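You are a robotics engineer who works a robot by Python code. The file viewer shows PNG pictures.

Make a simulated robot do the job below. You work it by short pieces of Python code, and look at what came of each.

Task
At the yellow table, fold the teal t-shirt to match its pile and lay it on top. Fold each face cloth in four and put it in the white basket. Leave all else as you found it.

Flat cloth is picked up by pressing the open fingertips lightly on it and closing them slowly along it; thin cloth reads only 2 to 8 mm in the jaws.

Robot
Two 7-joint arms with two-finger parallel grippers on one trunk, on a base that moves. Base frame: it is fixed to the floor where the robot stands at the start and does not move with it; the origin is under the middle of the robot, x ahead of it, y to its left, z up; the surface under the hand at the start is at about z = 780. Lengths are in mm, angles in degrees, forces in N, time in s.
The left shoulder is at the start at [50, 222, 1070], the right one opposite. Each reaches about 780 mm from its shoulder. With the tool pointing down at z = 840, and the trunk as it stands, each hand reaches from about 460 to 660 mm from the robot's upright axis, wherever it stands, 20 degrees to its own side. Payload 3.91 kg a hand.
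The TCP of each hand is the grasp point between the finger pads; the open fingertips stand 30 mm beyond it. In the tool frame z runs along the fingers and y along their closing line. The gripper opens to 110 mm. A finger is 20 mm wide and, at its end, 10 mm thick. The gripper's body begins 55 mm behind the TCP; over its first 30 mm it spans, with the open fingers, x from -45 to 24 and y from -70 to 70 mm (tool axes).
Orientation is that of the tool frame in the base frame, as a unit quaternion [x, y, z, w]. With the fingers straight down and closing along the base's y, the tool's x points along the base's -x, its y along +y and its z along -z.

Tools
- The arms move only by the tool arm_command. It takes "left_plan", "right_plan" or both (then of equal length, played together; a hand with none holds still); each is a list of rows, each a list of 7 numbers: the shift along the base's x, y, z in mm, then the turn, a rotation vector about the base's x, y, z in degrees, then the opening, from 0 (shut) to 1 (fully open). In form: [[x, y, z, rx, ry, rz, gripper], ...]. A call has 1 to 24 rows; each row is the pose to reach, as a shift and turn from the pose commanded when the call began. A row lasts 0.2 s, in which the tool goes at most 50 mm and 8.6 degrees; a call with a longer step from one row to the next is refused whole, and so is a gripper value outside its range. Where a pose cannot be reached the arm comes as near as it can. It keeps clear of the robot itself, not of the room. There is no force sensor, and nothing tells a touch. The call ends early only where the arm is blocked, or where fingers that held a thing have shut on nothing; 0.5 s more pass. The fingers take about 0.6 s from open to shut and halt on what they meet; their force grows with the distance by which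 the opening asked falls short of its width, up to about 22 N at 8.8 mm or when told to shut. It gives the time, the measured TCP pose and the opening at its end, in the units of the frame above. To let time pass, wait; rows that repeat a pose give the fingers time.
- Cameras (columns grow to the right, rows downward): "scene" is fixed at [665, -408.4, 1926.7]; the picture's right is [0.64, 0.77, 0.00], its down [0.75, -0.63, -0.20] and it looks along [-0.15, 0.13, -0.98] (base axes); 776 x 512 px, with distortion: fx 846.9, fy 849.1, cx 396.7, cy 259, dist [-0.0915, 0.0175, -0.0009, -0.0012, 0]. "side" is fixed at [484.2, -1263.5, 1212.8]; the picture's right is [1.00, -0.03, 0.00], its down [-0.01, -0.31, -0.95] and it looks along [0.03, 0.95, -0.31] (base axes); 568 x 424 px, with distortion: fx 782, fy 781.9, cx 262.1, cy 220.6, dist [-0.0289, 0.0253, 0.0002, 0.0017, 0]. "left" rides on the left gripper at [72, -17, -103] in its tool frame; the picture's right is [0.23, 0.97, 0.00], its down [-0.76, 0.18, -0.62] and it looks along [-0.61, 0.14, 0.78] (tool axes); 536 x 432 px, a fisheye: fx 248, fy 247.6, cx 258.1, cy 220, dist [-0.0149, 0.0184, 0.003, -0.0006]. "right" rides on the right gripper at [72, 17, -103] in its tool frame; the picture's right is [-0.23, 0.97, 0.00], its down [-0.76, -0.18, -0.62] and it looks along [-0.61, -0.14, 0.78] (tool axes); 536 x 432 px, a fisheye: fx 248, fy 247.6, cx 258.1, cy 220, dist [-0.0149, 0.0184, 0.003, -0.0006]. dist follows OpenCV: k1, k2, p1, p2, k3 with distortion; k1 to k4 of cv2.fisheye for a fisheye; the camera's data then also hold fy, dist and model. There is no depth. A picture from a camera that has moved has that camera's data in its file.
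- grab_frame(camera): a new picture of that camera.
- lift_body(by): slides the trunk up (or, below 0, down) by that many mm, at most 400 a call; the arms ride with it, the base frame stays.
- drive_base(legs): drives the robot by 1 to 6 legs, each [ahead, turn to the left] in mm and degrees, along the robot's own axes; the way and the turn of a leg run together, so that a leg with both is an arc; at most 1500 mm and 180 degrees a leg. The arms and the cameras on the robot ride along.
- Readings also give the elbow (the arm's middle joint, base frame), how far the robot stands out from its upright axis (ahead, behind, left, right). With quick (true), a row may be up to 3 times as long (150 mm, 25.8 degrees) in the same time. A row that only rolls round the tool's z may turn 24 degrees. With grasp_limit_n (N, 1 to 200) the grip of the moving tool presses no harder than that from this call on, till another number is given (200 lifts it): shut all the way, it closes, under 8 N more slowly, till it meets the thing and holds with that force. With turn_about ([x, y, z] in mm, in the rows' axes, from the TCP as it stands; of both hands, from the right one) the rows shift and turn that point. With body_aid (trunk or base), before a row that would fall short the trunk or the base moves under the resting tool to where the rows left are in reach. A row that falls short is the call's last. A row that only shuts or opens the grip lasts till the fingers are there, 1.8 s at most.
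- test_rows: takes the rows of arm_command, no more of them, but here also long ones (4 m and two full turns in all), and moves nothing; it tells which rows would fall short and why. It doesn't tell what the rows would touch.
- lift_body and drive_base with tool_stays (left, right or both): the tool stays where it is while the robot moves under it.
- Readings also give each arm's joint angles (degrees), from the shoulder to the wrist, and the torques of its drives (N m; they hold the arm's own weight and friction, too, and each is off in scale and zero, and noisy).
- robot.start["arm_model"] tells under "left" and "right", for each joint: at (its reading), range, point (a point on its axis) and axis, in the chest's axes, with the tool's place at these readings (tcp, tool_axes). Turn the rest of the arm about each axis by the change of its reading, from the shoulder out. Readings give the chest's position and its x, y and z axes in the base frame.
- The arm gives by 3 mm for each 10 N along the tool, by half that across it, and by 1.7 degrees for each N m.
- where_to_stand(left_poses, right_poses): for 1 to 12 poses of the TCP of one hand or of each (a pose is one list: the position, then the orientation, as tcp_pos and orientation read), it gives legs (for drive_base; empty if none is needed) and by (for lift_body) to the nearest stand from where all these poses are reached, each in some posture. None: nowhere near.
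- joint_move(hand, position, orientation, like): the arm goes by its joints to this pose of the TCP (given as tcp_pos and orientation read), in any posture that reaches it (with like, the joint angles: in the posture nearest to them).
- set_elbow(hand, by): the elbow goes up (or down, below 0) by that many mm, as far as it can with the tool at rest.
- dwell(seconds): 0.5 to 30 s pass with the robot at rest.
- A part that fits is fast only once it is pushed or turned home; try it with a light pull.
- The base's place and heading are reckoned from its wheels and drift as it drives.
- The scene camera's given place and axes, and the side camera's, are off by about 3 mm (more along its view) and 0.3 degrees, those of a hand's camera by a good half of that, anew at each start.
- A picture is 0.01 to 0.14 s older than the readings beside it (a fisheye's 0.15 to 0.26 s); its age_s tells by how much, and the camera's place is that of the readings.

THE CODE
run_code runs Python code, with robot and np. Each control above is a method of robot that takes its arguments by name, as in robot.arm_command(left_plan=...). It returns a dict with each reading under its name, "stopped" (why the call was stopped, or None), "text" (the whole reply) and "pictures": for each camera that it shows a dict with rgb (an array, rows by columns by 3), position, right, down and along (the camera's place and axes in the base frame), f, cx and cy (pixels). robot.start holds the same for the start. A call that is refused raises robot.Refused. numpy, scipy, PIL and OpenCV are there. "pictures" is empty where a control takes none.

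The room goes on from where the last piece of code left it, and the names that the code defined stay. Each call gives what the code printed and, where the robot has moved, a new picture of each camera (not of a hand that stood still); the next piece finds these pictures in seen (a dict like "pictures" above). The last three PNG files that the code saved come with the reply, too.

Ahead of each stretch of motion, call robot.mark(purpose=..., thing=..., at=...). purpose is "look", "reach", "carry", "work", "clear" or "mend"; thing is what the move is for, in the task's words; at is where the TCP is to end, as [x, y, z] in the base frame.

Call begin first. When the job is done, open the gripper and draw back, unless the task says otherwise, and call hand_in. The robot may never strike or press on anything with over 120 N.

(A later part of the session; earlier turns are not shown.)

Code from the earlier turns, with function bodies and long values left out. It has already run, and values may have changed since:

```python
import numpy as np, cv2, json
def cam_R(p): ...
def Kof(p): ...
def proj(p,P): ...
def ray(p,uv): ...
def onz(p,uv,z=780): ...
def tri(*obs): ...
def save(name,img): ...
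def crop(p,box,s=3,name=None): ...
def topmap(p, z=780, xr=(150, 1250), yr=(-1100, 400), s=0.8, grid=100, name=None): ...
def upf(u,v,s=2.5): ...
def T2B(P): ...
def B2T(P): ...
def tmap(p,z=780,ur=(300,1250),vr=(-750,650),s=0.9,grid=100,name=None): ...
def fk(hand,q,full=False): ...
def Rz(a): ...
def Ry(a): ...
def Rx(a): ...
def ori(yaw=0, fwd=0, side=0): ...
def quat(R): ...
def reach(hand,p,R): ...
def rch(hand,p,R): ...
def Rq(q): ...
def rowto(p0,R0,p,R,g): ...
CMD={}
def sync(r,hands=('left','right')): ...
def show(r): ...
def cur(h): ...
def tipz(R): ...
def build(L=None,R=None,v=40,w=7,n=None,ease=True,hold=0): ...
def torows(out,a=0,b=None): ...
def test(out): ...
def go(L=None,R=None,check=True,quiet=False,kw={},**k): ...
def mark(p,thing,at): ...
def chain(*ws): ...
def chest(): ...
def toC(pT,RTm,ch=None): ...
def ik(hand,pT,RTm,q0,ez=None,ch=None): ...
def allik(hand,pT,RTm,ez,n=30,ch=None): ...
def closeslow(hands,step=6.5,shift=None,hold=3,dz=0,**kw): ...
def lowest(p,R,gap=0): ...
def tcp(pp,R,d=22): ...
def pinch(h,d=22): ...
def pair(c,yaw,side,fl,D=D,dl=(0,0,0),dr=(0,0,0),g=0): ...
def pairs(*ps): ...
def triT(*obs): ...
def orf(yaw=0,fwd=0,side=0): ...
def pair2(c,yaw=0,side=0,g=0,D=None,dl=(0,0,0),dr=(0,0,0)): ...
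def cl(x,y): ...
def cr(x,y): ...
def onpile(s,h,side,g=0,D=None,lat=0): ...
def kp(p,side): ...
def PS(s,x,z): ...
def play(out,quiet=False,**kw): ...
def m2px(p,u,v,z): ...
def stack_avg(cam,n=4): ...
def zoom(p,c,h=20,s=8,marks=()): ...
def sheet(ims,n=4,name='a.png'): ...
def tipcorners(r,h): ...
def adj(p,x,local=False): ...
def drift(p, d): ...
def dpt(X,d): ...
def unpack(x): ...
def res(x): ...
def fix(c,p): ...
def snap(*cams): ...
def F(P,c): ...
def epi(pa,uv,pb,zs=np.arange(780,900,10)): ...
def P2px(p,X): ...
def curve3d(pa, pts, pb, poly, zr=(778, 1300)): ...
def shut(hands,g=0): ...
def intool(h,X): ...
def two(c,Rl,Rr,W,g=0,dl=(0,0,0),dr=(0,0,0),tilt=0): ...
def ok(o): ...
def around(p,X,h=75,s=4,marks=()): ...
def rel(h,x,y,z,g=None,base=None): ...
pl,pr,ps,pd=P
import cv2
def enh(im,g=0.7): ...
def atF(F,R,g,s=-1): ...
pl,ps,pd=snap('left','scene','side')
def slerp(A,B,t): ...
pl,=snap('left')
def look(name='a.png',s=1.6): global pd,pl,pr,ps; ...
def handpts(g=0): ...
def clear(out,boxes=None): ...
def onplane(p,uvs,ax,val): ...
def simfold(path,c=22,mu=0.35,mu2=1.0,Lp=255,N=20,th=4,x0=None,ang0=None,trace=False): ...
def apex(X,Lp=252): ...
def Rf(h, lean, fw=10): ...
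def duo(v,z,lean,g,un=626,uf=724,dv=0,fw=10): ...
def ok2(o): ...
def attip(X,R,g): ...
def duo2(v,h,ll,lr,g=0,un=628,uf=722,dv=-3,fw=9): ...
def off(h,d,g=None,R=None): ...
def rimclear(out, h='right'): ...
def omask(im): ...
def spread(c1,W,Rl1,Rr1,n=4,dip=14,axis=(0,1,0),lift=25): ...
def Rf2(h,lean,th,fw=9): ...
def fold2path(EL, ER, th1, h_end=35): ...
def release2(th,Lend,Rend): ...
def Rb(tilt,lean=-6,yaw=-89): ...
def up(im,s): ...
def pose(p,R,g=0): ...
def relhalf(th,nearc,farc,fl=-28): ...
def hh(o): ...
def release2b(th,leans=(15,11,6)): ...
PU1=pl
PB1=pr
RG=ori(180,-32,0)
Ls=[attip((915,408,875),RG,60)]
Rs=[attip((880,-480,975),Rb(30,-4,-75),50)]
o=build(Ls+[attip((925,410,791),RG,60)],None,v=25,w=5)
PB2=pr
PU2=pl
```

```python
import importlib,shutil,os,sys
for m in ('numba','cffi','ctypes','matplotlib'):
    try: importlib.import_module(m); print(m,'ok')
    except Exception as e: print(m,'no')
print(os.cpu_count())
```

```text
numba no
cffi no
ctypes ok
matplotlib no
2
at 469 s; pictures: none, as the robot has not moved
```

```python
import time,copy
class Pk:
    def __init__(s,c=21,th=3.4,N=60,Lc=277,muc=1.0,muf=1.3):
        s.N=N; s.ds=Lc/N; s.th=th; s.muc=muc; s.muf=muf; s.g=9810.; s.kb=s.g*c**3/s.ds**4; s.ks=3e6; s.kc=1.2e6; s.dt=2e-4
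        ch=[]
        for r,z0,sh in ((11,th/2,0),(11-th,1.5*th,0)):
            a=(Lc-np.pi*r)/2+ (5 if r==11 else 0); t=np.arange(N+1)*s.ds; P=np.zeros((N+1,2))
            for i,q in enumerate(t):
                if q<a: P[i]=(q-a,z0)
                elif q<a+np.pi*r: w=(q-a)/r; P[i]=(r*np.sin(w),z0+r-r*np.cos(w))
                else: P[i]=(-(q-a-np.pi*r),z0+2*r)
            ch.append(P)
        s.X=np.vstack(ch); s.V=np.zeros_like(s.X); n=len(s.X); s.n=n
        s.a=np.array([i for i in range(n-1) if i!=N]); s.b=s.a+1
        idx=np.arange(n); chn=idx//(N+1); s.ex=(chn[:,None]==chn[s.a][None])&(np.abs(idx[:,None]-s.a[None]-.5)<2.1)
        s.sm=np.ones(n-1); s.sm[N]=0; s.bm=s.sm[:-1]*s.sm[1:]
        s.Sc=np.zeros((n,2)); s.Sg=np.zeros(n); s.Sf=np.zeros((2,n)); s.hand=np.array([0,200,0,64.]); s.mug=.35; s.ground=lambda x:0*x; s.Nf=0; s.frames=[]
    def nb(s):
        X=s.X; A=X[s.a]; E=X[s.b]-A; D=X[:,None]-A[None]; t=np.clip((D*E).sum(2)/(E*E).sum(1),0,1); D=D-t[...,None]*E; d=np.hypot(D[...,0],D[...,1]); d[s.ex]=99
        T=np.gradient(X[:s.N+1],axis=0); T=np.vstack([T,np.gradient(X[s.N+1:],axis=0)]); side=(D[...,0]*T[:,None,1]-D[...,1]*T[:,None,0])>0
        I,J,K=[],[],[]
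        for k in (0,1):
            dd=np.where(side==k,d,99); j=dd.argmin(1); m=dd[np.arange(s.n),j]<s.th+1.5; I.append(np.nonzero(m)[0]); J.append(s.a[j[m]]); K.append(np.full(m.sum(),k)); s.Sc[~m,k]=0
        s.I,s.J,s.K=map(np.concatenate,(I,J,K))
    def fing(s,h):
        tl=np.radians(h[2]); ax=np.array([np.sin(tl),-np.cos(tl)]); cy=np.array([np.cos(tl),np.sin(tl)])
        return [h[:2]+k*(h[3]/2+5)*cy-35*ax for k in (-1,1)],ax,cy
    def run(s,to,T,press=None,rec=0):
        h0=s.hand.copy(); to=np.array(to,float); M=int(T/s.dt); dt=s.dt; n=s.n; kt=s.kc*.6
        for it in range(M):
            if it%12==0: s.nb()
            h=h0+(to-h0)*(it+1)/M
            if press: h[1]=s.hand[1]+dt*np.clip((s.Nf/press-1)*25,-50,25)
            X,V=s.X,s.V; E=X[1:]-X[:-1]; l=np.hypot(E[:,0],E[:,1]); t_=E/l[:,None]; F=np.zeros_like(X); F[:,1]-=s.g
            f=((s.ks*(l-s.ds)+150*((V[1:]-V[:-1])*t_).sum(1))*s.sm)[:,None]*t_; F[:-1]+=f; F[1:]-=f
            a=np.arctan2(t_[:-1,0]*t_[1:,1]-t_[:-1,1]*t_[1:,0],(t_[:-1]*t_[1:]).sum(1)); nn=t_[:,::-1]*[-1,1]; om=((V[1:]-V[:-1])*nn).sum(1)/s.ds
            Mo=(s.kb*s.ds*(a+2e-4*(om[1:]-om[:-1]))*s.bm)[:,None]
            F[:-2]-=Mo*nn[:-1]; F[1:-1]+=Mo*(nn[:-1]+nn[1:]); F[2:]-=Mo*nn[1:]
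            I,J,K=s.I,s.J,s.K; D=X[I]-X[J]; t=np.clip((D*E[J]).sum(1)/l[J]**2,0,1)[:,None]; D=D-t*E[J]; d=np.hypot(D[:,0],D[:,1])+1e-9; nr=D/d[:,None]; tg=nr[:,::-1]*[-1,1]
            vr=V[I]-V[J]*(1-t)-V[J+1]*t; pen=np.maximum(0,s.th-d); Nn=np.maximum(0,s.kc*.6*pen*(1+pen)-120*(vr*nr).sum(1)*(pen>0)); vt=(vr*tg).sum(1)
            S=np.clip(s.Sc[I,K]-kt*.6*vt*dt,-s.muc*Nn,s.muc*Nn); s.Sc[I,K]=S; f=nr*Nn[:,None]+tg*np.clip(S-60*vt,-s.muc*Nn,s.muc*Nn)[:,None]
            ii=np.concatenate([I,J,J+1]); ff=np.concatenate([f,-f*(1-t),-f*t]); F[:,0]+=np.bincount(ii,ff[:,0],n); F[:,1]+=np.bincount(ii,ff[:,1],n)
            pen=np.maximum(0,s.th/2+s.ground(X[:,0])-X[:,1]); Nn=np.maximum(0,s.kc*pen-400*V[:,1]*(pen>0)); s.Sg=np.clip(s.Sg-kt*V[:,0]*dt,-s.mug*Nn,s.mug*Nn); F[:,1]+=Nn; F[:,0]+=np.clip(s.Sg-200*V[:,0],-s.mug*Nn,s.mug*Nn)
            C,ax,cy=s.fing(h); C0,ax0,cy0=s.fing(s.hand); s.Nf=0
            for k in (0,1):
                R=X-C[k]; p=R@cy; q=R@ax; dp=np.abs(p)-3.5; dq=np.abs(q)-33.5; m=np.nonzero((dp<1.5+s.th/2)&(dq<1.5+s.th/2))[0]; Sk=s.Sf[k].copy(); s.Sf[k]=0
                if len(m)==0: continue
                p,q,dp,dq=p[m],q[m],dp[m],dq[m]; ins=(dp<=0)&(dq<=0); ep=np.where(ins,dp>dq,np.maximum(dp,0)); eq=np.where(ins,dp<=dq,np.maximum(dq,0)); d=np.hypot(ep,eq)
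                nr=((np.sign(p)*ep)[:,None]*cy+(np.sign(q)*eq)[:,None]*ax)/d[:,None]; pen=np.maximum(0,1.5+s.th/2-np.where(ins,np.maximum(dp,dq),d)); tg=nr[:,::-1]*[-1,1]
                vr=V[m]-(X[m]-(C0[k]+p[:,None]*cy0+q[:,None]*ax0))/dt; Nn=np.maximum(0,s.kc*pen-300*(vr*nr).sum(1)*(pen>0)); vt=(vr*tg).sum(1)
                S=np.clip(Sk[m]-kt*vt*dt,-s.muf*Nn,s.muf*Nn); s.Sf[k,m]=S; f=nr*Nn[:,None]+tg*np.clip(S-150*vt,-s.muf*Nn,s.muf*Nn)[:,None]; F[m]+=f; s.Nf-=f[:,1].sum()
            s.V=V+dt*(F-8*V); s.X=X+dt*s.V; s.hand=h
            if rec and (it+1)%(M//rec)==0: s.frames.append((s.X.copy(),h.copy()))
        return s
    def draw(s,fr,cx=None,sc=2.0):
        X,h=fr; cx=X[:,0].mean() if cx is None else cx; im=np.full((300,380,3),255,'u1'); f=lambda P:np.c_[190+(P[:,0]-cx)*sc,270-P[:,1]*sc].round().astype('i4')
        xs=np.linspace(cx-100,cx+100,100); cv2.polylines(im,[f(np.c_[xs,s.ground(xs)])],False,(0,0,0),1)
        C,ax,cy=s.fing(h)
        for c in C: cv2.fillPoly(im,[f(np.array([c+5*i*cy+35*j*ax for i,j in((1,1),(1,-1),(-1,-1),(-1,1))]))],(150,150,150))
        cv2.polylines(im,[f(X[:s.N+1])],False,(0,60,220),3); cv2.polylines(im,[f(X[s.N+1:])],False,(230,90,0),3); cv2.rectangle(im,(0,0),(379,299),(0,0,0),1); return im
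t0=time.time(); S0=Pk(); S0.run(S0.hand,.5,rec=1); print(time.time()-t0,S0.X[:,0].min(),S0.X[:,0].max(),S0.X[:,1].max(),S0.X[[0,60,61,121],0])
def pick(S0,x,gap=64,end=27):
    s=copy.deepcopy(S0); s.hand=np.array([x,32,0,gap],float); W=s.n*s.g
    s.run((x,0,0,gap),.5,press=4*W,rec=1); s.run((x,0,0,end),.8,press=4*W,rec=2); s.run((x,110,0,end),.6,rec=1); return s
t0=time.time(); SO=pick(S0,S0.X[60,0]+12+32); print(time.time()-t0)
sheet([SO.draw(f) for f in SO.frames],5,'b.png')
```

```text
0.7739622592926025 -126.77180058245418 10.729929202916052 25.220476645019364 [-126.30851458 -114.52834364 -126.77180058 -125.52075265]
3.647552251815796
at 469 s; pictures: b.png
```

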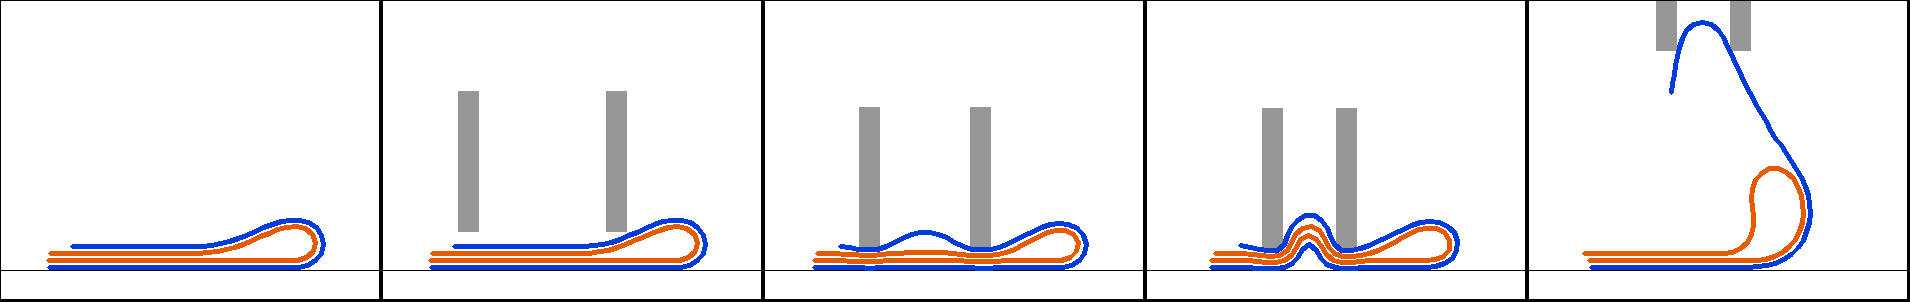

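```python
def pick(S0,x,gap=64,end=19,pr_=9,mirror=False):
    s=copy.deepcopy(S0); s.frames=[]
    s.hand=np.array([x,32,0,gap],float); W=s.n*s.g
    if mirror: s.X[:,0]*=-1; s.hand[0]*=-1; x=-x; s.Sc*=0; s.Sg*=0
    s.run((x,0,0,gap),.5,press=pr_*W); s.run((x,0,0,end),.9,press=pr_*W,rec=2); s.run((x,110,0,end),.6); s.run(s.hand,.3,rec=1); return s
SO=pick(S0,S0.X[60,0]+9+32,mirror=True)   # tail (open edge) toward +x
SC=pick(S0,S0.X[:,0].max()-14-32)          # tail (closed edge) toward +x
def show(*ss,n=5,name='b.png'): sheet([s.draw(f) for s in ss for f in s.frames],n,name)
show(SO,SC,n=3)
```

```text
at 469 s; pictures: b.png
```

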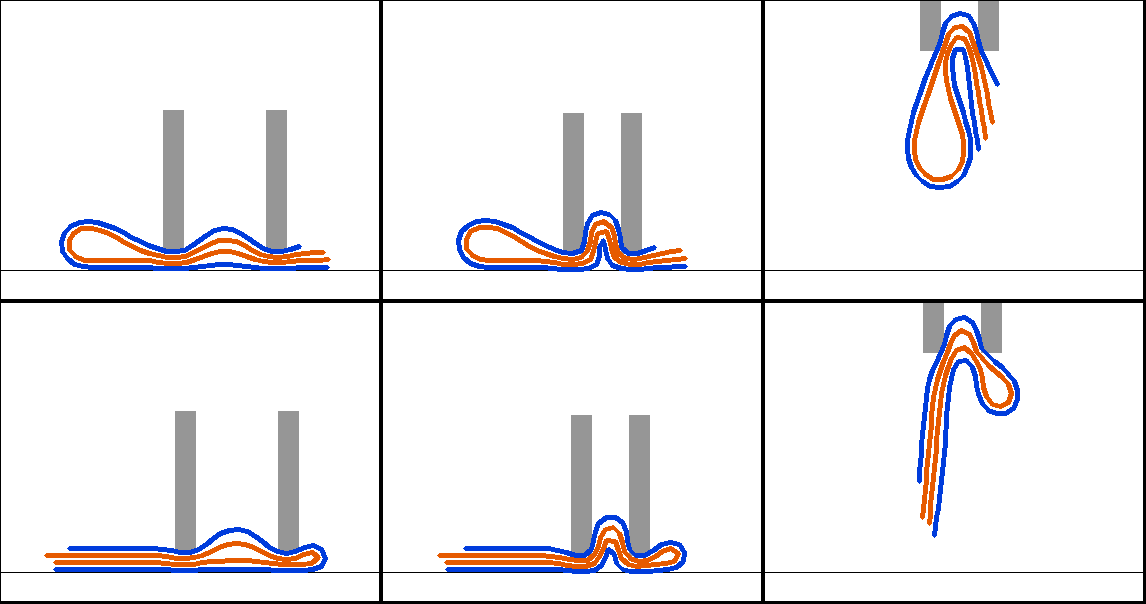

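```python
def trial(S,steps,mug=1.0,ground=None):
    s=copy.deepcopy(S); s.frames=[]; s.mug=mug; x=s.hand[0]; s.X[:,0]-=x; s.hand[0]=0
    if ground: s.ground=ground
    for to,T,rec in steps: s.run(to,T,rec=rec)
    return s
g=19
A=trial(SC,[((0,100,15,g),.3,0),((25,58,24,g),.5,1),((57,28,34,g),.5,1),((65,33,35,44),.4,1),((75,43,37,66),.4,1),((70,100,36,66),.5,1)])
C=trial(SC,[((0,100,15,g),.3,0),((25,64,26,g),.5,1),((50,48,38,g),.5,1),((55,50,38,60),.22,1),((60,55,38,100),.22,1),((60,100,36,100),.5,1)])
B=trial(SO,[((0,90,38,g),.3,0),((-15,55,32,g),.5,1),((-45,34,25,g),.5,1),((-55,37,25,44),.4,1),((-72,48,25,56),.4,1),((-85,100,25,56),.5,1)])
show(A,C,B)
```

```text
at 469 s; pictures: b.png
```

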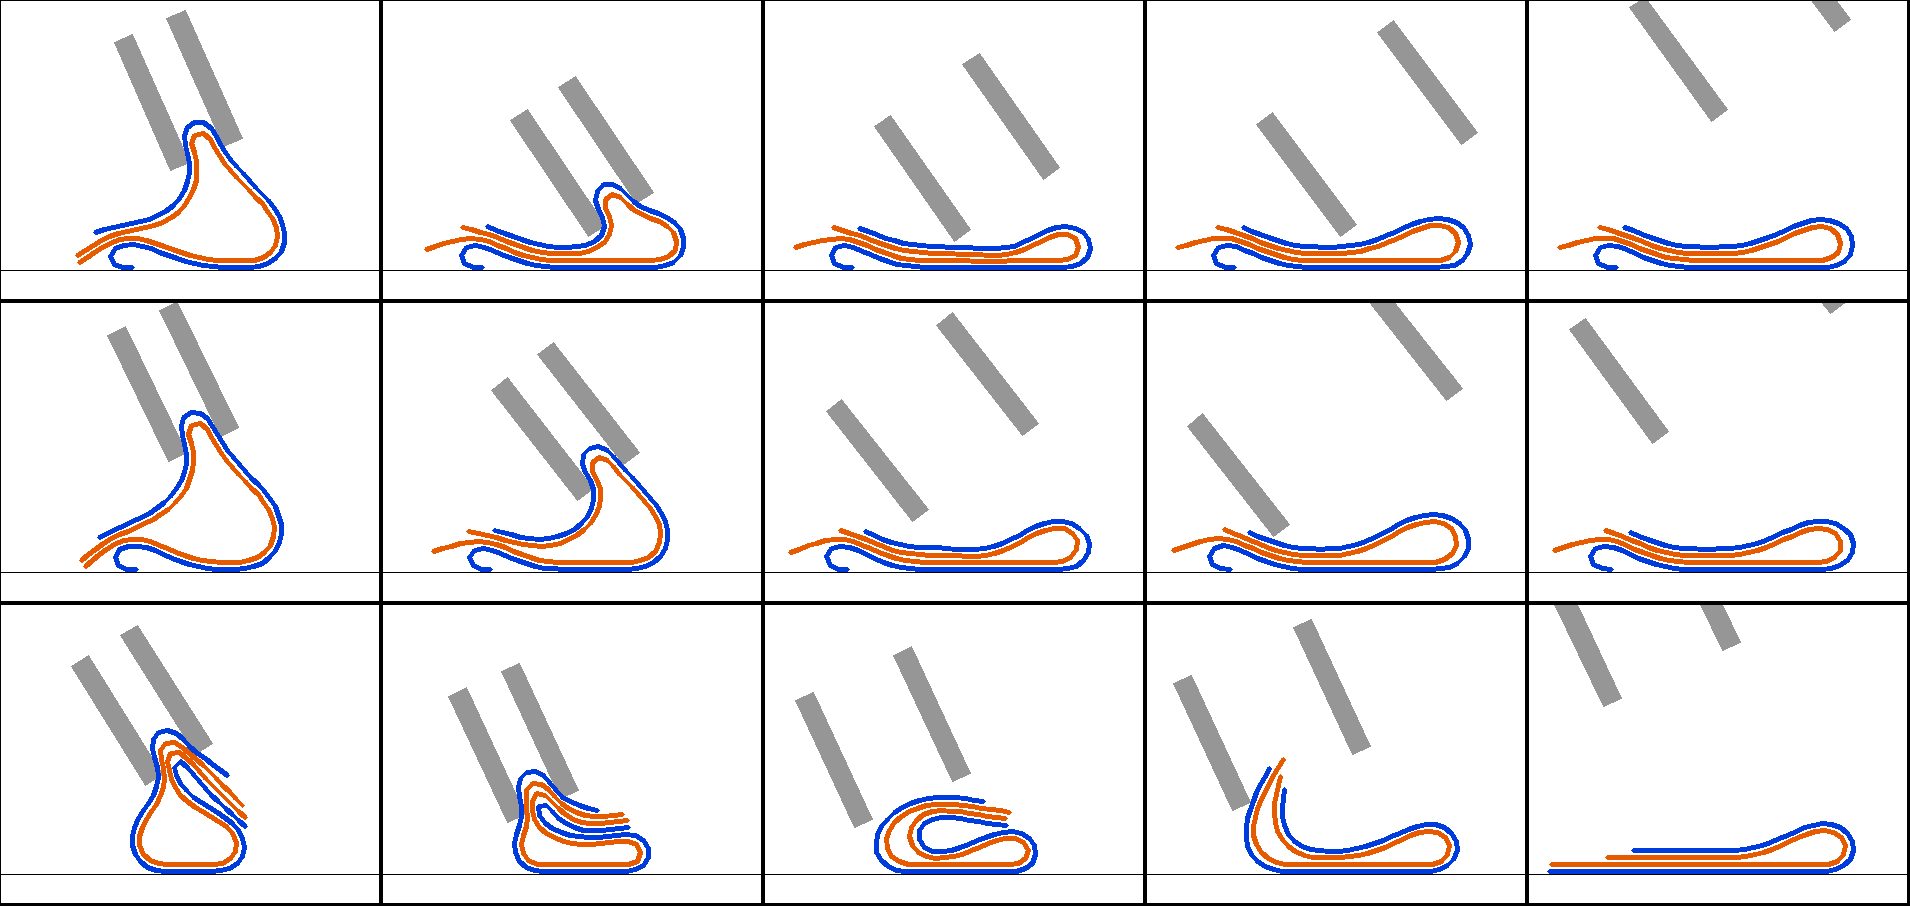

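```python
S0=Pk(c=20,th=2.6,N=66); S0.run(S0.hand,.5); print(S0.X[:,1].max())
g=15
SC=pick(S0,S0.X[:,0].max()-12-32,end=g)
A=trial(SC,[((0,100,15,g),.3,1),((30,62,24,g),.5,0),((60,28,34,g),.5,1),((68,33,35,40),.4,1),((78,43,37,62),.4,1),((72,100,36,62),.5,1)])
C=trial(SC,[((0,100,15,g),.3,0),((30,66,26,g),.5,1),((55,48,38,g),.5,1),((60,50,38,55),.22,1),((65,55,38,95),.22,1),((65,100,36,95),.5,1)])
show(SC,n=5,name='a.png'); show(A,C)
```

```text
22.94878059048994
at 469 s; pictures: a.png, b.png
```

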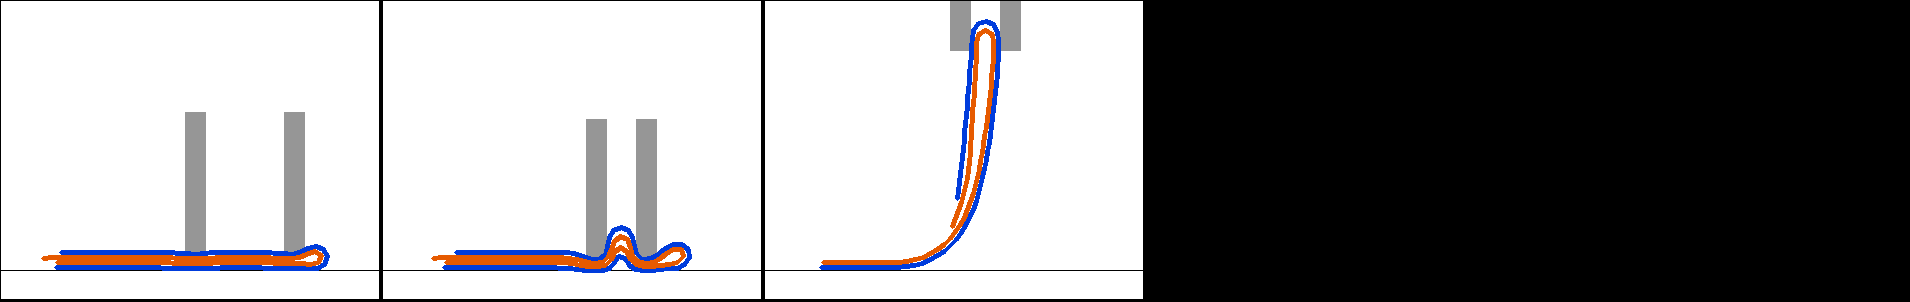

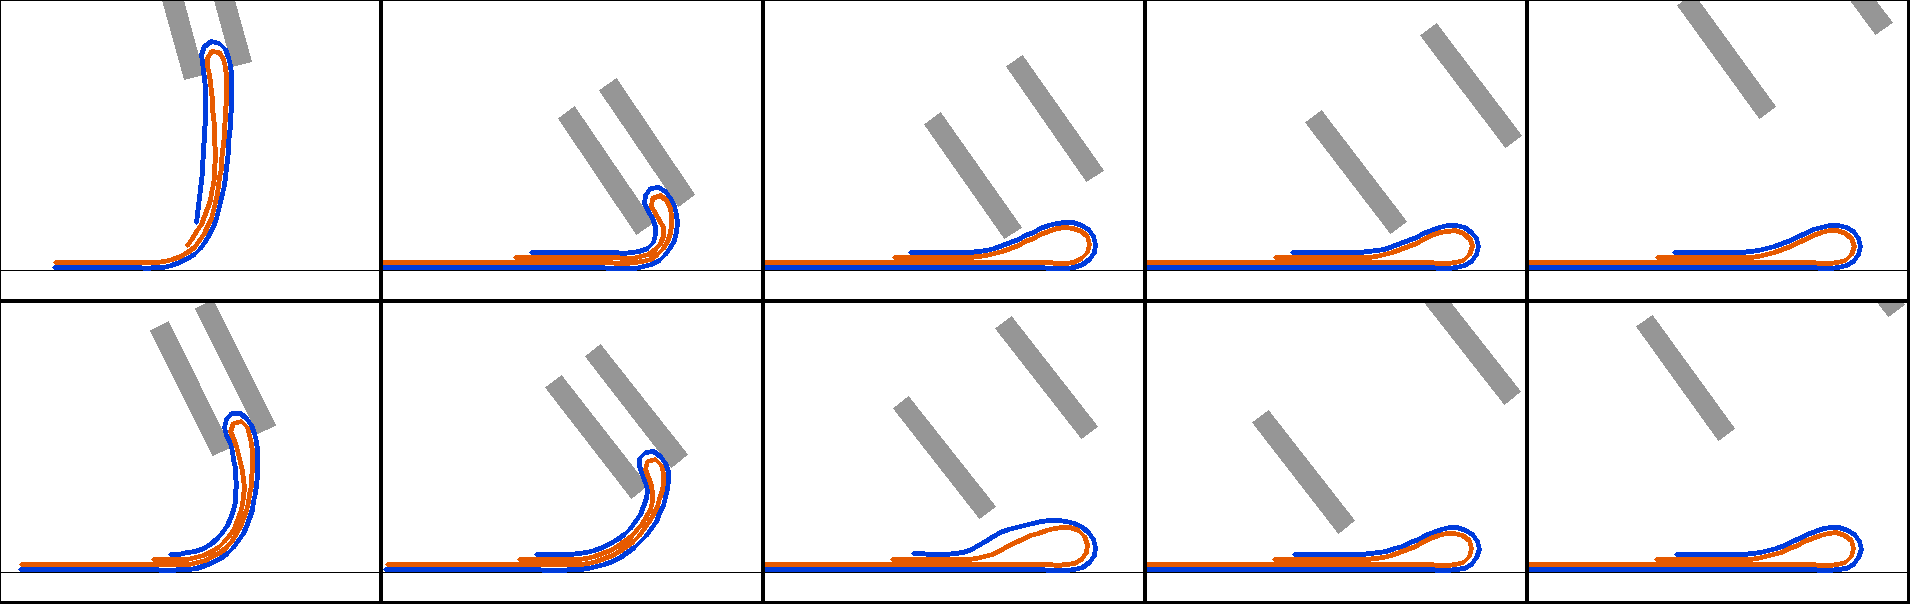

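```python
def pick(S0,x,gap=64,end=15,pr_=9,mirror=False,lift=110):
    s=copy.deepcopy(S0); s.frames=[]
    s.hand=np.array([x,32,0,gap],float); W=s.n*s.g
    if mirror: s.X[:,0]*=-1; s.hand[0]*=-1; x=-x; s.Sc*=0; s.Sg*=0
    s.run((x,0,0,gap),.55,press=pr_*W)
    s.ground=lambda q:4*np.exp(-((q-x)/12)**2); s.run((x,0,0,gap-8),.2,press=pr_*W); s.ground=lambda q:0*q
    s.run((x,0,0,end),.7,press=pr_*W,rec=1); s.run((x,lift,0,end),.6); s.run(s.hand,.3,rec=1); return s
SC=pick(S0,S0.X[:,0].max()-12-32,end=g)
A=trial(SC,[((0,100,15,g),.3,1),((0,78,15,g),.2,0),((30,62,24,g),.5,0),((60,28,34,g),.5,1),((68,33,35,40),.4,1),((78,43,37,62),.4,1),((72,100,36,62),.5,1)])
C=trial(SC,[((0,100,15,g),.3,0),((0,78,15,g),.2,0),((30,66,26,g),.5,1),((55,48,38,g),.5,1),((60,50,38,55),.22,1),((65,55,38,95),.22,1),((65,100,36,95),.5,1)])
show(SC,n=5,name='a.png'); show(A,C)
```

```text
at 469 s; pictures: a.png, b.png
```

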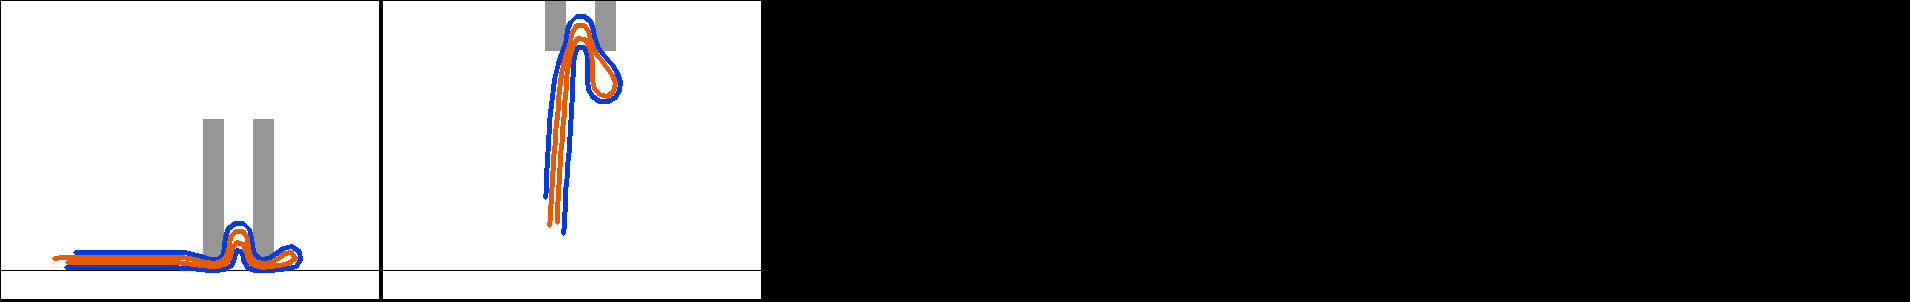

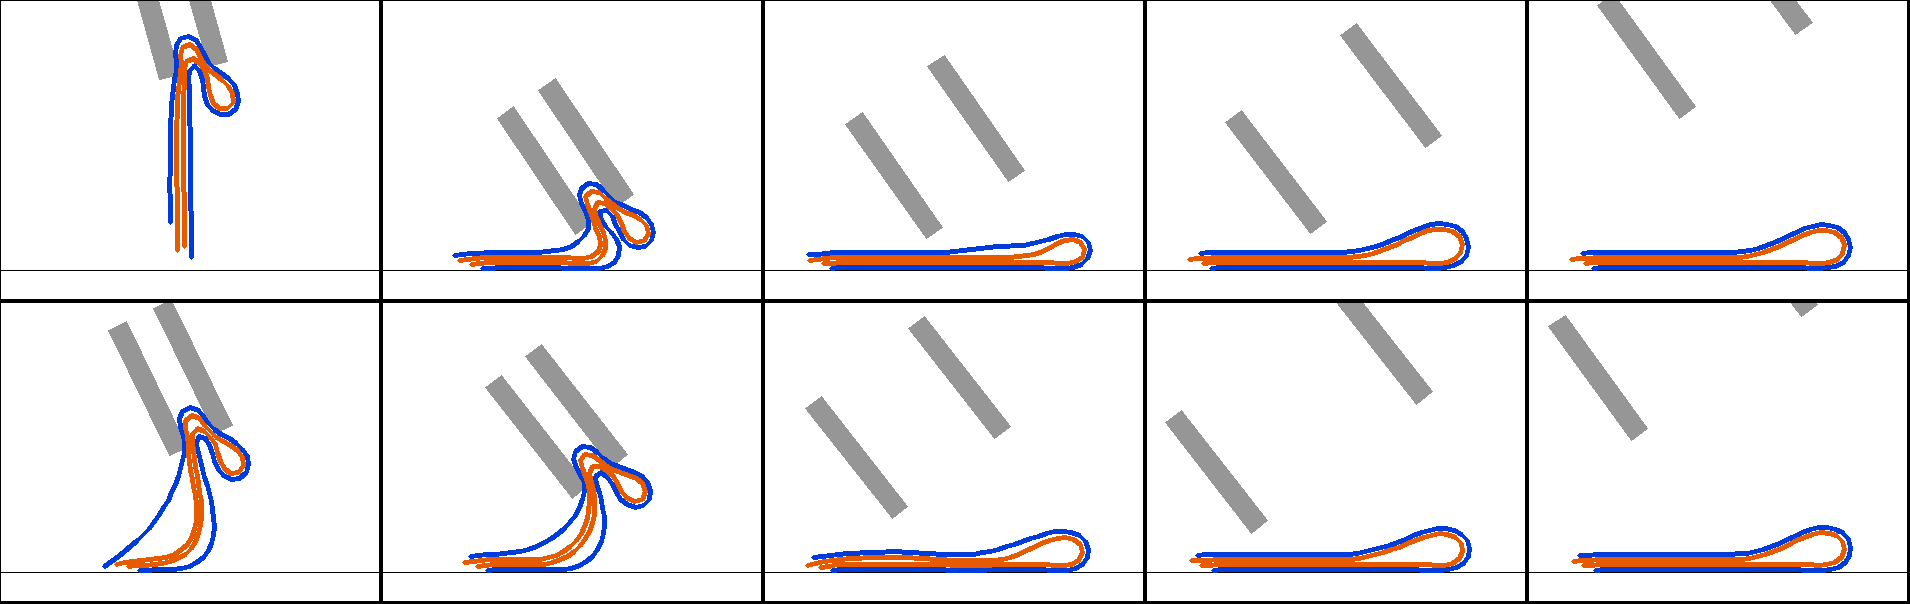

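```python
from scipy.ndimage import gaussian_filter as gf
def sweep(p,q,ur,vr,zs,s=1.5,w=9):
    C=[]
    for z in zs:
        a=tmap(p,z,ur,vr,s,0).astype(float).mean(2); b=tmap(q,z,ur,vr,s,0).astype(float).mean(2)
        a=gf(a,1.2)-gf(a,7); b=gf(b,1.2)-gf(b,7); a=np.tanh(a/2); b=np.tanh(b/2)
        C.append(gf(a*b,w)/np.sqrt(gf(a*a,w)*gf(b*b,w)+1e-6))
    C=np.array(C); return np.array(zs)[C.argmax(0)],C.max(0)
ur,vr=(780,1040),(-630,-400); Zm,Cm=sweep(PB1,PB2,ur,vr,np.arange(784,872,2.))
print('u\\v ',' '.join('%7d'%v for v in range(-470,-611,-15)))
for u in range(980,815,-12): print(u,' '.join('%4d/%2d'%(Zm[int((ur[1]-u)*1.5),int((vr[1]-v)*1.5)],Cm[int((ur[1]-u)*1.5),int((vr[1]-v)*1.5)]*10) for v in range(-470,-611,-15)))
im=cv2.applyColorMap(((Zm-784)/88*255).astype('u1'),cv2.COLORMAP_JET)[...,::-1]*(Cm>.45)[...,None]
sheet([up(im.astype('u1'),2),tmap(PB1,835,ur,vr,3,20)],2,'b.png')
```

```text
u\v     -470    -485    -500    -515    -530    -545    -560    -575    -590    -605
980  824/ 7  820/ 7  804/ 6  798/ 5  810/ 7  792/ 9  796/ 8  784/ 8  812/ 6  792/ 7
968  834/ 6  826/ 6  822/ 5  818/ 6  820/ 9  814/ 9  802/ 9  788/ 9  784/ 8  796/ 8
956  842/ 6  838/ 4  838/ 5  842/ 8  836/ 9  822/ 9  812/ 9  800/ 9  786/ 9  784/ 9
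944  846/ 7  856/ 3  862/ 8  844/ 8  836/ 9  834/ 9  822/ 9  810/ 9  802/ 9  798/ 9
932  842/ 7  870/ 3  870/ 8  852/ 9  852/ 9  846/ 9  832/ 9  826/ 8  820/ 8  814/ 8
920  836/ 5  832/ 2  870/ 6  868/ 9  866/ 9  852/ 9  852/ 8  842/ 8  832/ 7  844/ 5
908  826/ 7  810/ 1  870/ 5  870/ 6  870/ 8  870/ 8  862/ 8  852/ 5  806/ 3  790/ 3
896  824/ 7  820/ 1  838/ 2  826/ 4  806/ 6  870/ 6  854/ 5  834/ 3  818/ 2  808/ 1
884  822/ 6  854/ 5  844/ 6  830/ 8  818/ 7  818/ 5  812/ 3  794/ 3  852/ 3  838/ 5
872  848/ 6  844/ 7  856/ 6  838/ 8  832/ 8  826/ 7  822/ 5  808/ 3  862/ 4  856/ 4
860  802/ 6  844/ 8  824/ 7  822/ 6  832/ 8  832/ 8  830/ 7  816/ 4  870/ 1  870/ 2
848  796/ 8  830/ 8  824/ 8  818/ 8  820/ 8  828/ 8  826/ 8  818/ 6  808/ 3  800/ 3
836  798/ 8  816/ 7  822/ 7  818/ 8  816/ 8  820/ 8  824/ 8  822/ 7  818/ 7  804/ 5
824  800/ 8  812/ 8  814/ 7  814/ 9  812/ 9  812/ 9  838/ 9  826/ 9  820/ 8  806/ 7
at 469 s; pictures: b.png
```

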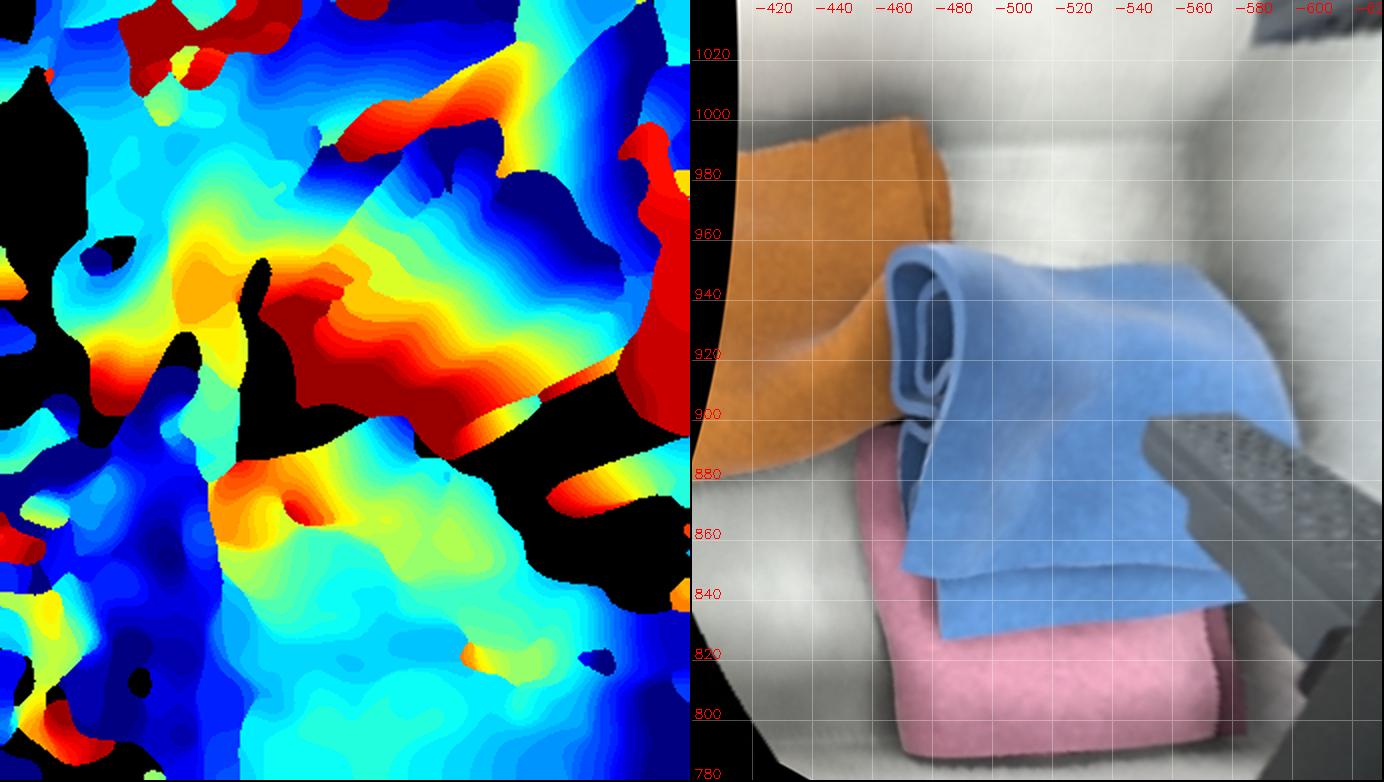

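```python
Ls=[attip((921,409,830),RG,60),attip((925,410,793),RG,60)]
Rs=[attip((860,-440,968),Rb(25,-8,-80),62),attip((838,-398,955),Rb(20,-12,-85),72)]
o=build(Ls,Rs,v=16,w=5); print(ok2(o),clear(o),rimclear(o))
mark('reach','purple face cloth',tuple(Ls[-1][0]))
go(Ls,Rs,v=16,w=5)
look(); PB3=pr
sheet([up(pr['rgb'],1.8),up(pl['rgb'],1.8),zoom(pr,(280,140),80,6),zoom(pd,(520,200),48,10)],2,'b.png')
```

```text
(True, '8 rows: every row is in reach') {'left': {'tipz': 788, 'bodyz': 841, 'pile': 630, 'basket': 684}, 'right': {'tipz': 938, 'bodyz': 1005, 'pile': 98, 'basket': 66}} 68
8 rows: every row is in reach
Traceback (most recent call last):
  File "code205", line 5, in <module>
    go(Ls,Rs,v=16,w=5)
    ~~^^^^^^^^^^^^^^^^
  File "code11", line 64, in go
    return play(out,quiet,**kw)
  File "code50", line 10, in play
    if not quiet: show(r)
                  ~~~~^^^
  File "code200", line 8, in show
    def show(*ss,n=5,name='b.png'): sheet([s.draw(f) for s in ss for f in s.frames],n,name)
                                                                          ^^^^^^^^
AttributeError: 'dict' object has no attribute 'frames'
at 471 s; pictures: scene, right, left, side
```

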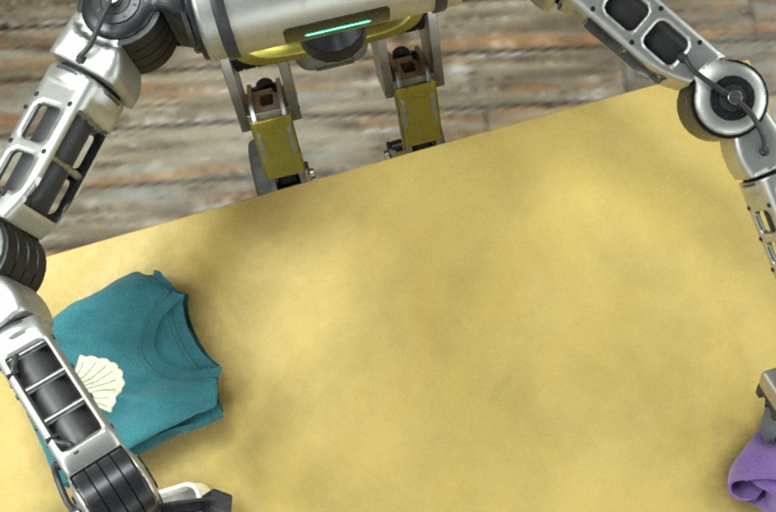

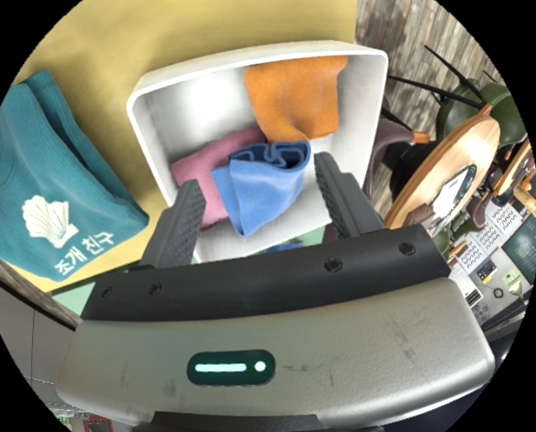

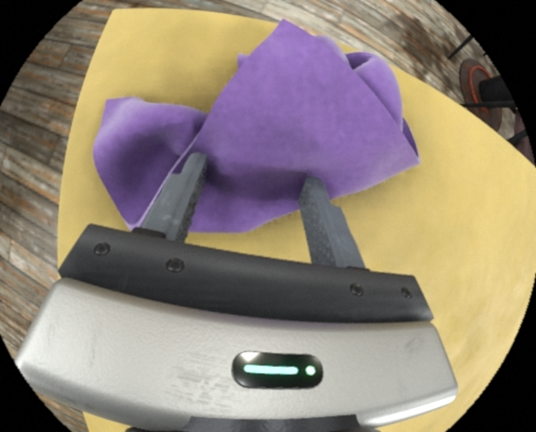

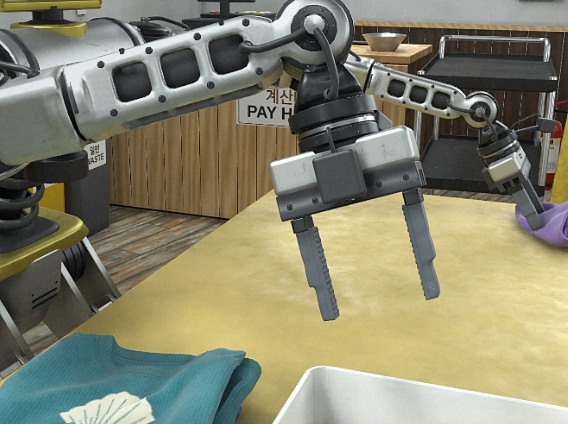

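```python
showsim=show
import linecache,types
src=None
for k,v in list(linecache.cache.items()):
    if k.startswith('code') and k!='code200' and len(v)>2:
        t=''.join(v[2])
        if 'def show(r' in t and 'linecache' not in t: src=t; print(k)
if src:
    import re
    m=re.search(r'def show\(r.*?(?=\n\S)',src+'\nx',re.S); print(m.group(0)); exec(m.group(0))
mine={'A','B','C','g','S0','SO','SC','sweep','pose','up','hh','ur','vr','Z','pick','trial','eu','ev','th','im','Zm','Cm','time','copy','o','X','e','a','b','z','u','m','f','n','x'}
import dis
for nm,fn in list(globals().items()):
    if isinstance(fn,types.FunctionType) and fn.__code__.co_filename.startswith('code') and int(fn.__code__.co_filename[4:])<165:
        us={i.argval for i in dis.get_instructions(fn) if i.opname=='LOAD_GLOBAL'}&mine
        if us: print(nm,us)
```

```text
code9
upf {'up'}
at 471 s; pictures: none, as the robot has not moved
```

```python
look(); PB3=pr; PU3=pl
print(CMD['left'][2]*110,cur('left')[0],cur('right')[0],B2T(pl['position']))
sheet([zoom(pr,(265,180),60,8),up(pl['rgb'],1.8),zoom(pd,(520,200),48,10),zoom(ps,(730,450),60,8)],2,'b.png')
```

```text
59.99999999999999 [909.10242207 410.         818.44144288] [ 827.7393957  -392.13880755  982.57474247] [916.60382283 425.16348884 945.60685346]
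at 471 s; pictures: b.png
```

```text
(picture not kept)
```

```python
for nm,obs in [('2nd corner',((87,146),(140.5,126.5),(210,170.5))),('top corner',((109,112),(161.5,110.5),(229.5,159.5))),('L4 near foot',((171,87),(205,102),(265,144))),('L4 far foot',((180,79),(213,98),(274,142.5))),('L4 apex',(None,(208,115),(268,160.5))),('L3 near foot',(None,(187,108),(250,151))),('L3 Z',((202,98),(224,116),(284.5,163))),('L3 far foot',((189,93),(217,109),(277,151))),('loop bottom far',((233,62),(250,96),(306,142.5))),('loop top',(None,(232,120),(289,170.5))),('right open',(None,(175,215),(243,236.5))),('L4 corner',(None,None,(228,156)))]:
    ob=[(p,q) for p,q in zip((PB1,PB2,PB3),obs) if q is not None]
    print(nm,triT(*ob) if len(ob)>1 else onplane(ob[0][0],[ob[0][1]],2,812).round())
```

```text
2nd corner (array([ 825.1, -489. ,  813.7]), [[0.1, 1.0], [-1.3, -0.4], [1.3, -0.3]])
top corner (array([ 849.8, -471.7,  826.9]), [[-1.2, 2.3], [-0.3, -0.9], [1.4, -0.4]])
L4 near foot (array([ 903.6, -474.8,  810.4]), [[-1.9, 1.7], [-0.7, -0.6], [2.1, -0.3]])
L4 far foot (array([ 910.5, -469.2,  820. ]), [[-1.0, 0.7], [-0.2, -0.1], [0.9, -0.1]])
L4 apex (array([ 897.4, -485.1,  832.9]), [[-2.2, 0.3], [1.9, -0.3]])
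L3 near foot (array([ 881.4, -480.2,  809.1]), [[-1.2, 0.2], [1.0, -0.2]])
L3 Z (array([ 912.8, -484.4,  847. ]), [[-2.0, 0.6], [-0.2, 0.2], [1.4, -0.2]])
L3 far foot (array([ 914.4, -482.9,  821.1]), [[-0.8, 0.7], [-0.7, -0.2], [1.2, -0.1]])
loop bottom far (array([ 945.2, -465. ,  843.1]), [[-2.8, 0.6], [-0.4, 0.0], [2.0, 0.0]])
loop top (array([ 911.5, -483.6,  864.1]), [[-2.8, 0.2], [2.4, -0.2]])
right open (array([ 844.7, -599.7,  846.4]), [[-0.4, 0.1], [0.3, -0.1]])
L4 corner [[ 850. -476.  812.]]
at 471 s; pictures: none, as the robot has not moved
```

```python
def loop_pick(S0,lean,din,zin=9.5,end=9,move='outer'):
    s=copy.deepcopy(S0); s.frames=[]; xn=s.X[:,0].max()+1.3; L=np.radians(lean); cy=np.array([np.cos(L),-np.sin(L)])
    gap=(din+3)/np.cos(L); Pin=np.array([xn-din,zin]); P=lambda Q,g:(*(Q+cy*g/2),-lean,g)
    Pin[1]=max(zin,(gap+10)*np.sin(L)+.5)
    s.hand=np.array(P(Pin+[0,30],gap)); s.run(P(Pin,gap),.4,rec=1)
    Q=np.array([Pin[0]+(0 if move=='outer' else (gap-end)*np.cos(L)),zin]); s.run(P(Q,end),.9,rec=2)
    h=s.hand.copy(); s.run((h[0],135,0,end),.8); s.run(s.hand,.4,rec=1); 
    print(lean,din,move,'ends z',s.X[[s.N,s.N+1+s.N,s.N+1,0],1].round()); return s
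T1=loop_pick(S0,15,34); T2=loop_pick(S0,30,32); T3=loop_pick(S0,30,40,move='inner')
showsim(T1,T2,T3,n=4)
```

```text
15 34 outer ends z [39. 25.  3.  1.]
30 32 outer ends z [35. 19.  3.  1.]
30 40 inner ends z [26. 12.  4.  1.]
at 471 s; pictures: b.png
```

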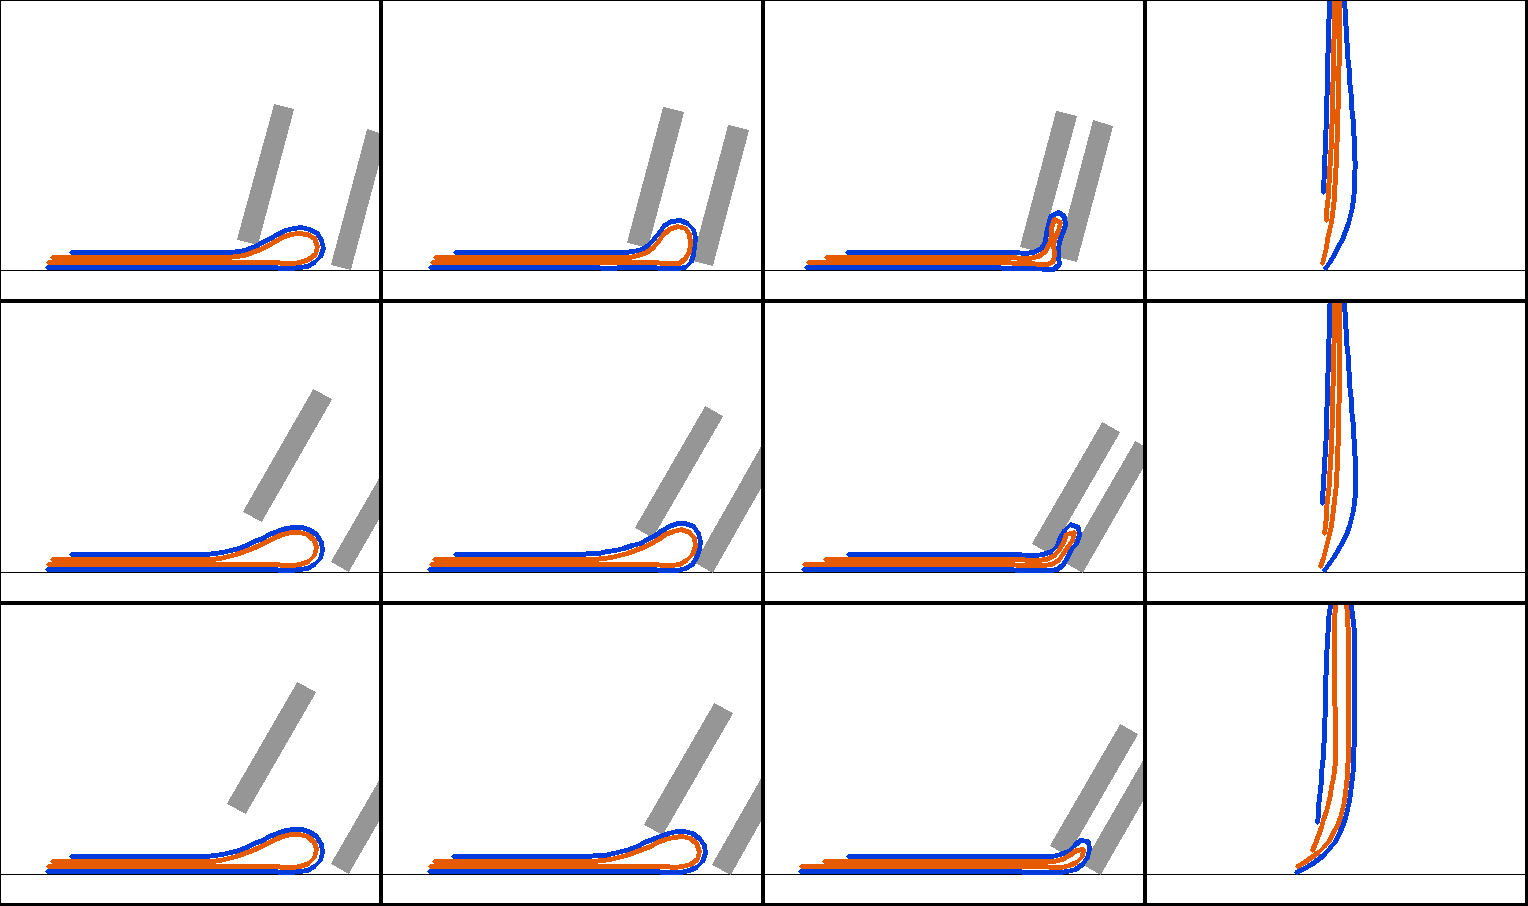

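```python
closeslow(['left'],hold=0,step=8)
look()
sheet([up(pl['rgb'],1.8),zoom(pd,(520,200),48,8)],2,'b.png')
```

```text
t=474.2 stopped=None
left: T[908.7 410.  819.9] err[-0.4  0.   1.5] z[ 0.53 -0.   -0.85] y[-0. -1.  0.] gap 15.4 q[83.1, 40.6, -101.9, 31.6, -72.7, 45.3, -10.7] elb[ 532.  353. 1041.] tq[14.48, 0.36, 3.29, -0.41, -0.01, 0.13, -0.15]
right: T[ 827.5 -392.8  983.1] err[-0.3 -0.7  0.5] z[ 0.34 -0.2  -0.92] y[0.94 0.16 0.32] gap 71.0 q[90.7, 42.0, -74.1, 69.5, 65.8, -91.3, 104.7] elb[ 502. -455. 1082.] tq[14.81, -0.12, 5.38, 0.63, -0.29, 0.28, -0.06]
base T[234.7 -39.9] hd -2.2 chest z 1074.1
at 474 s; pictures: scene, left, side, b.png
```

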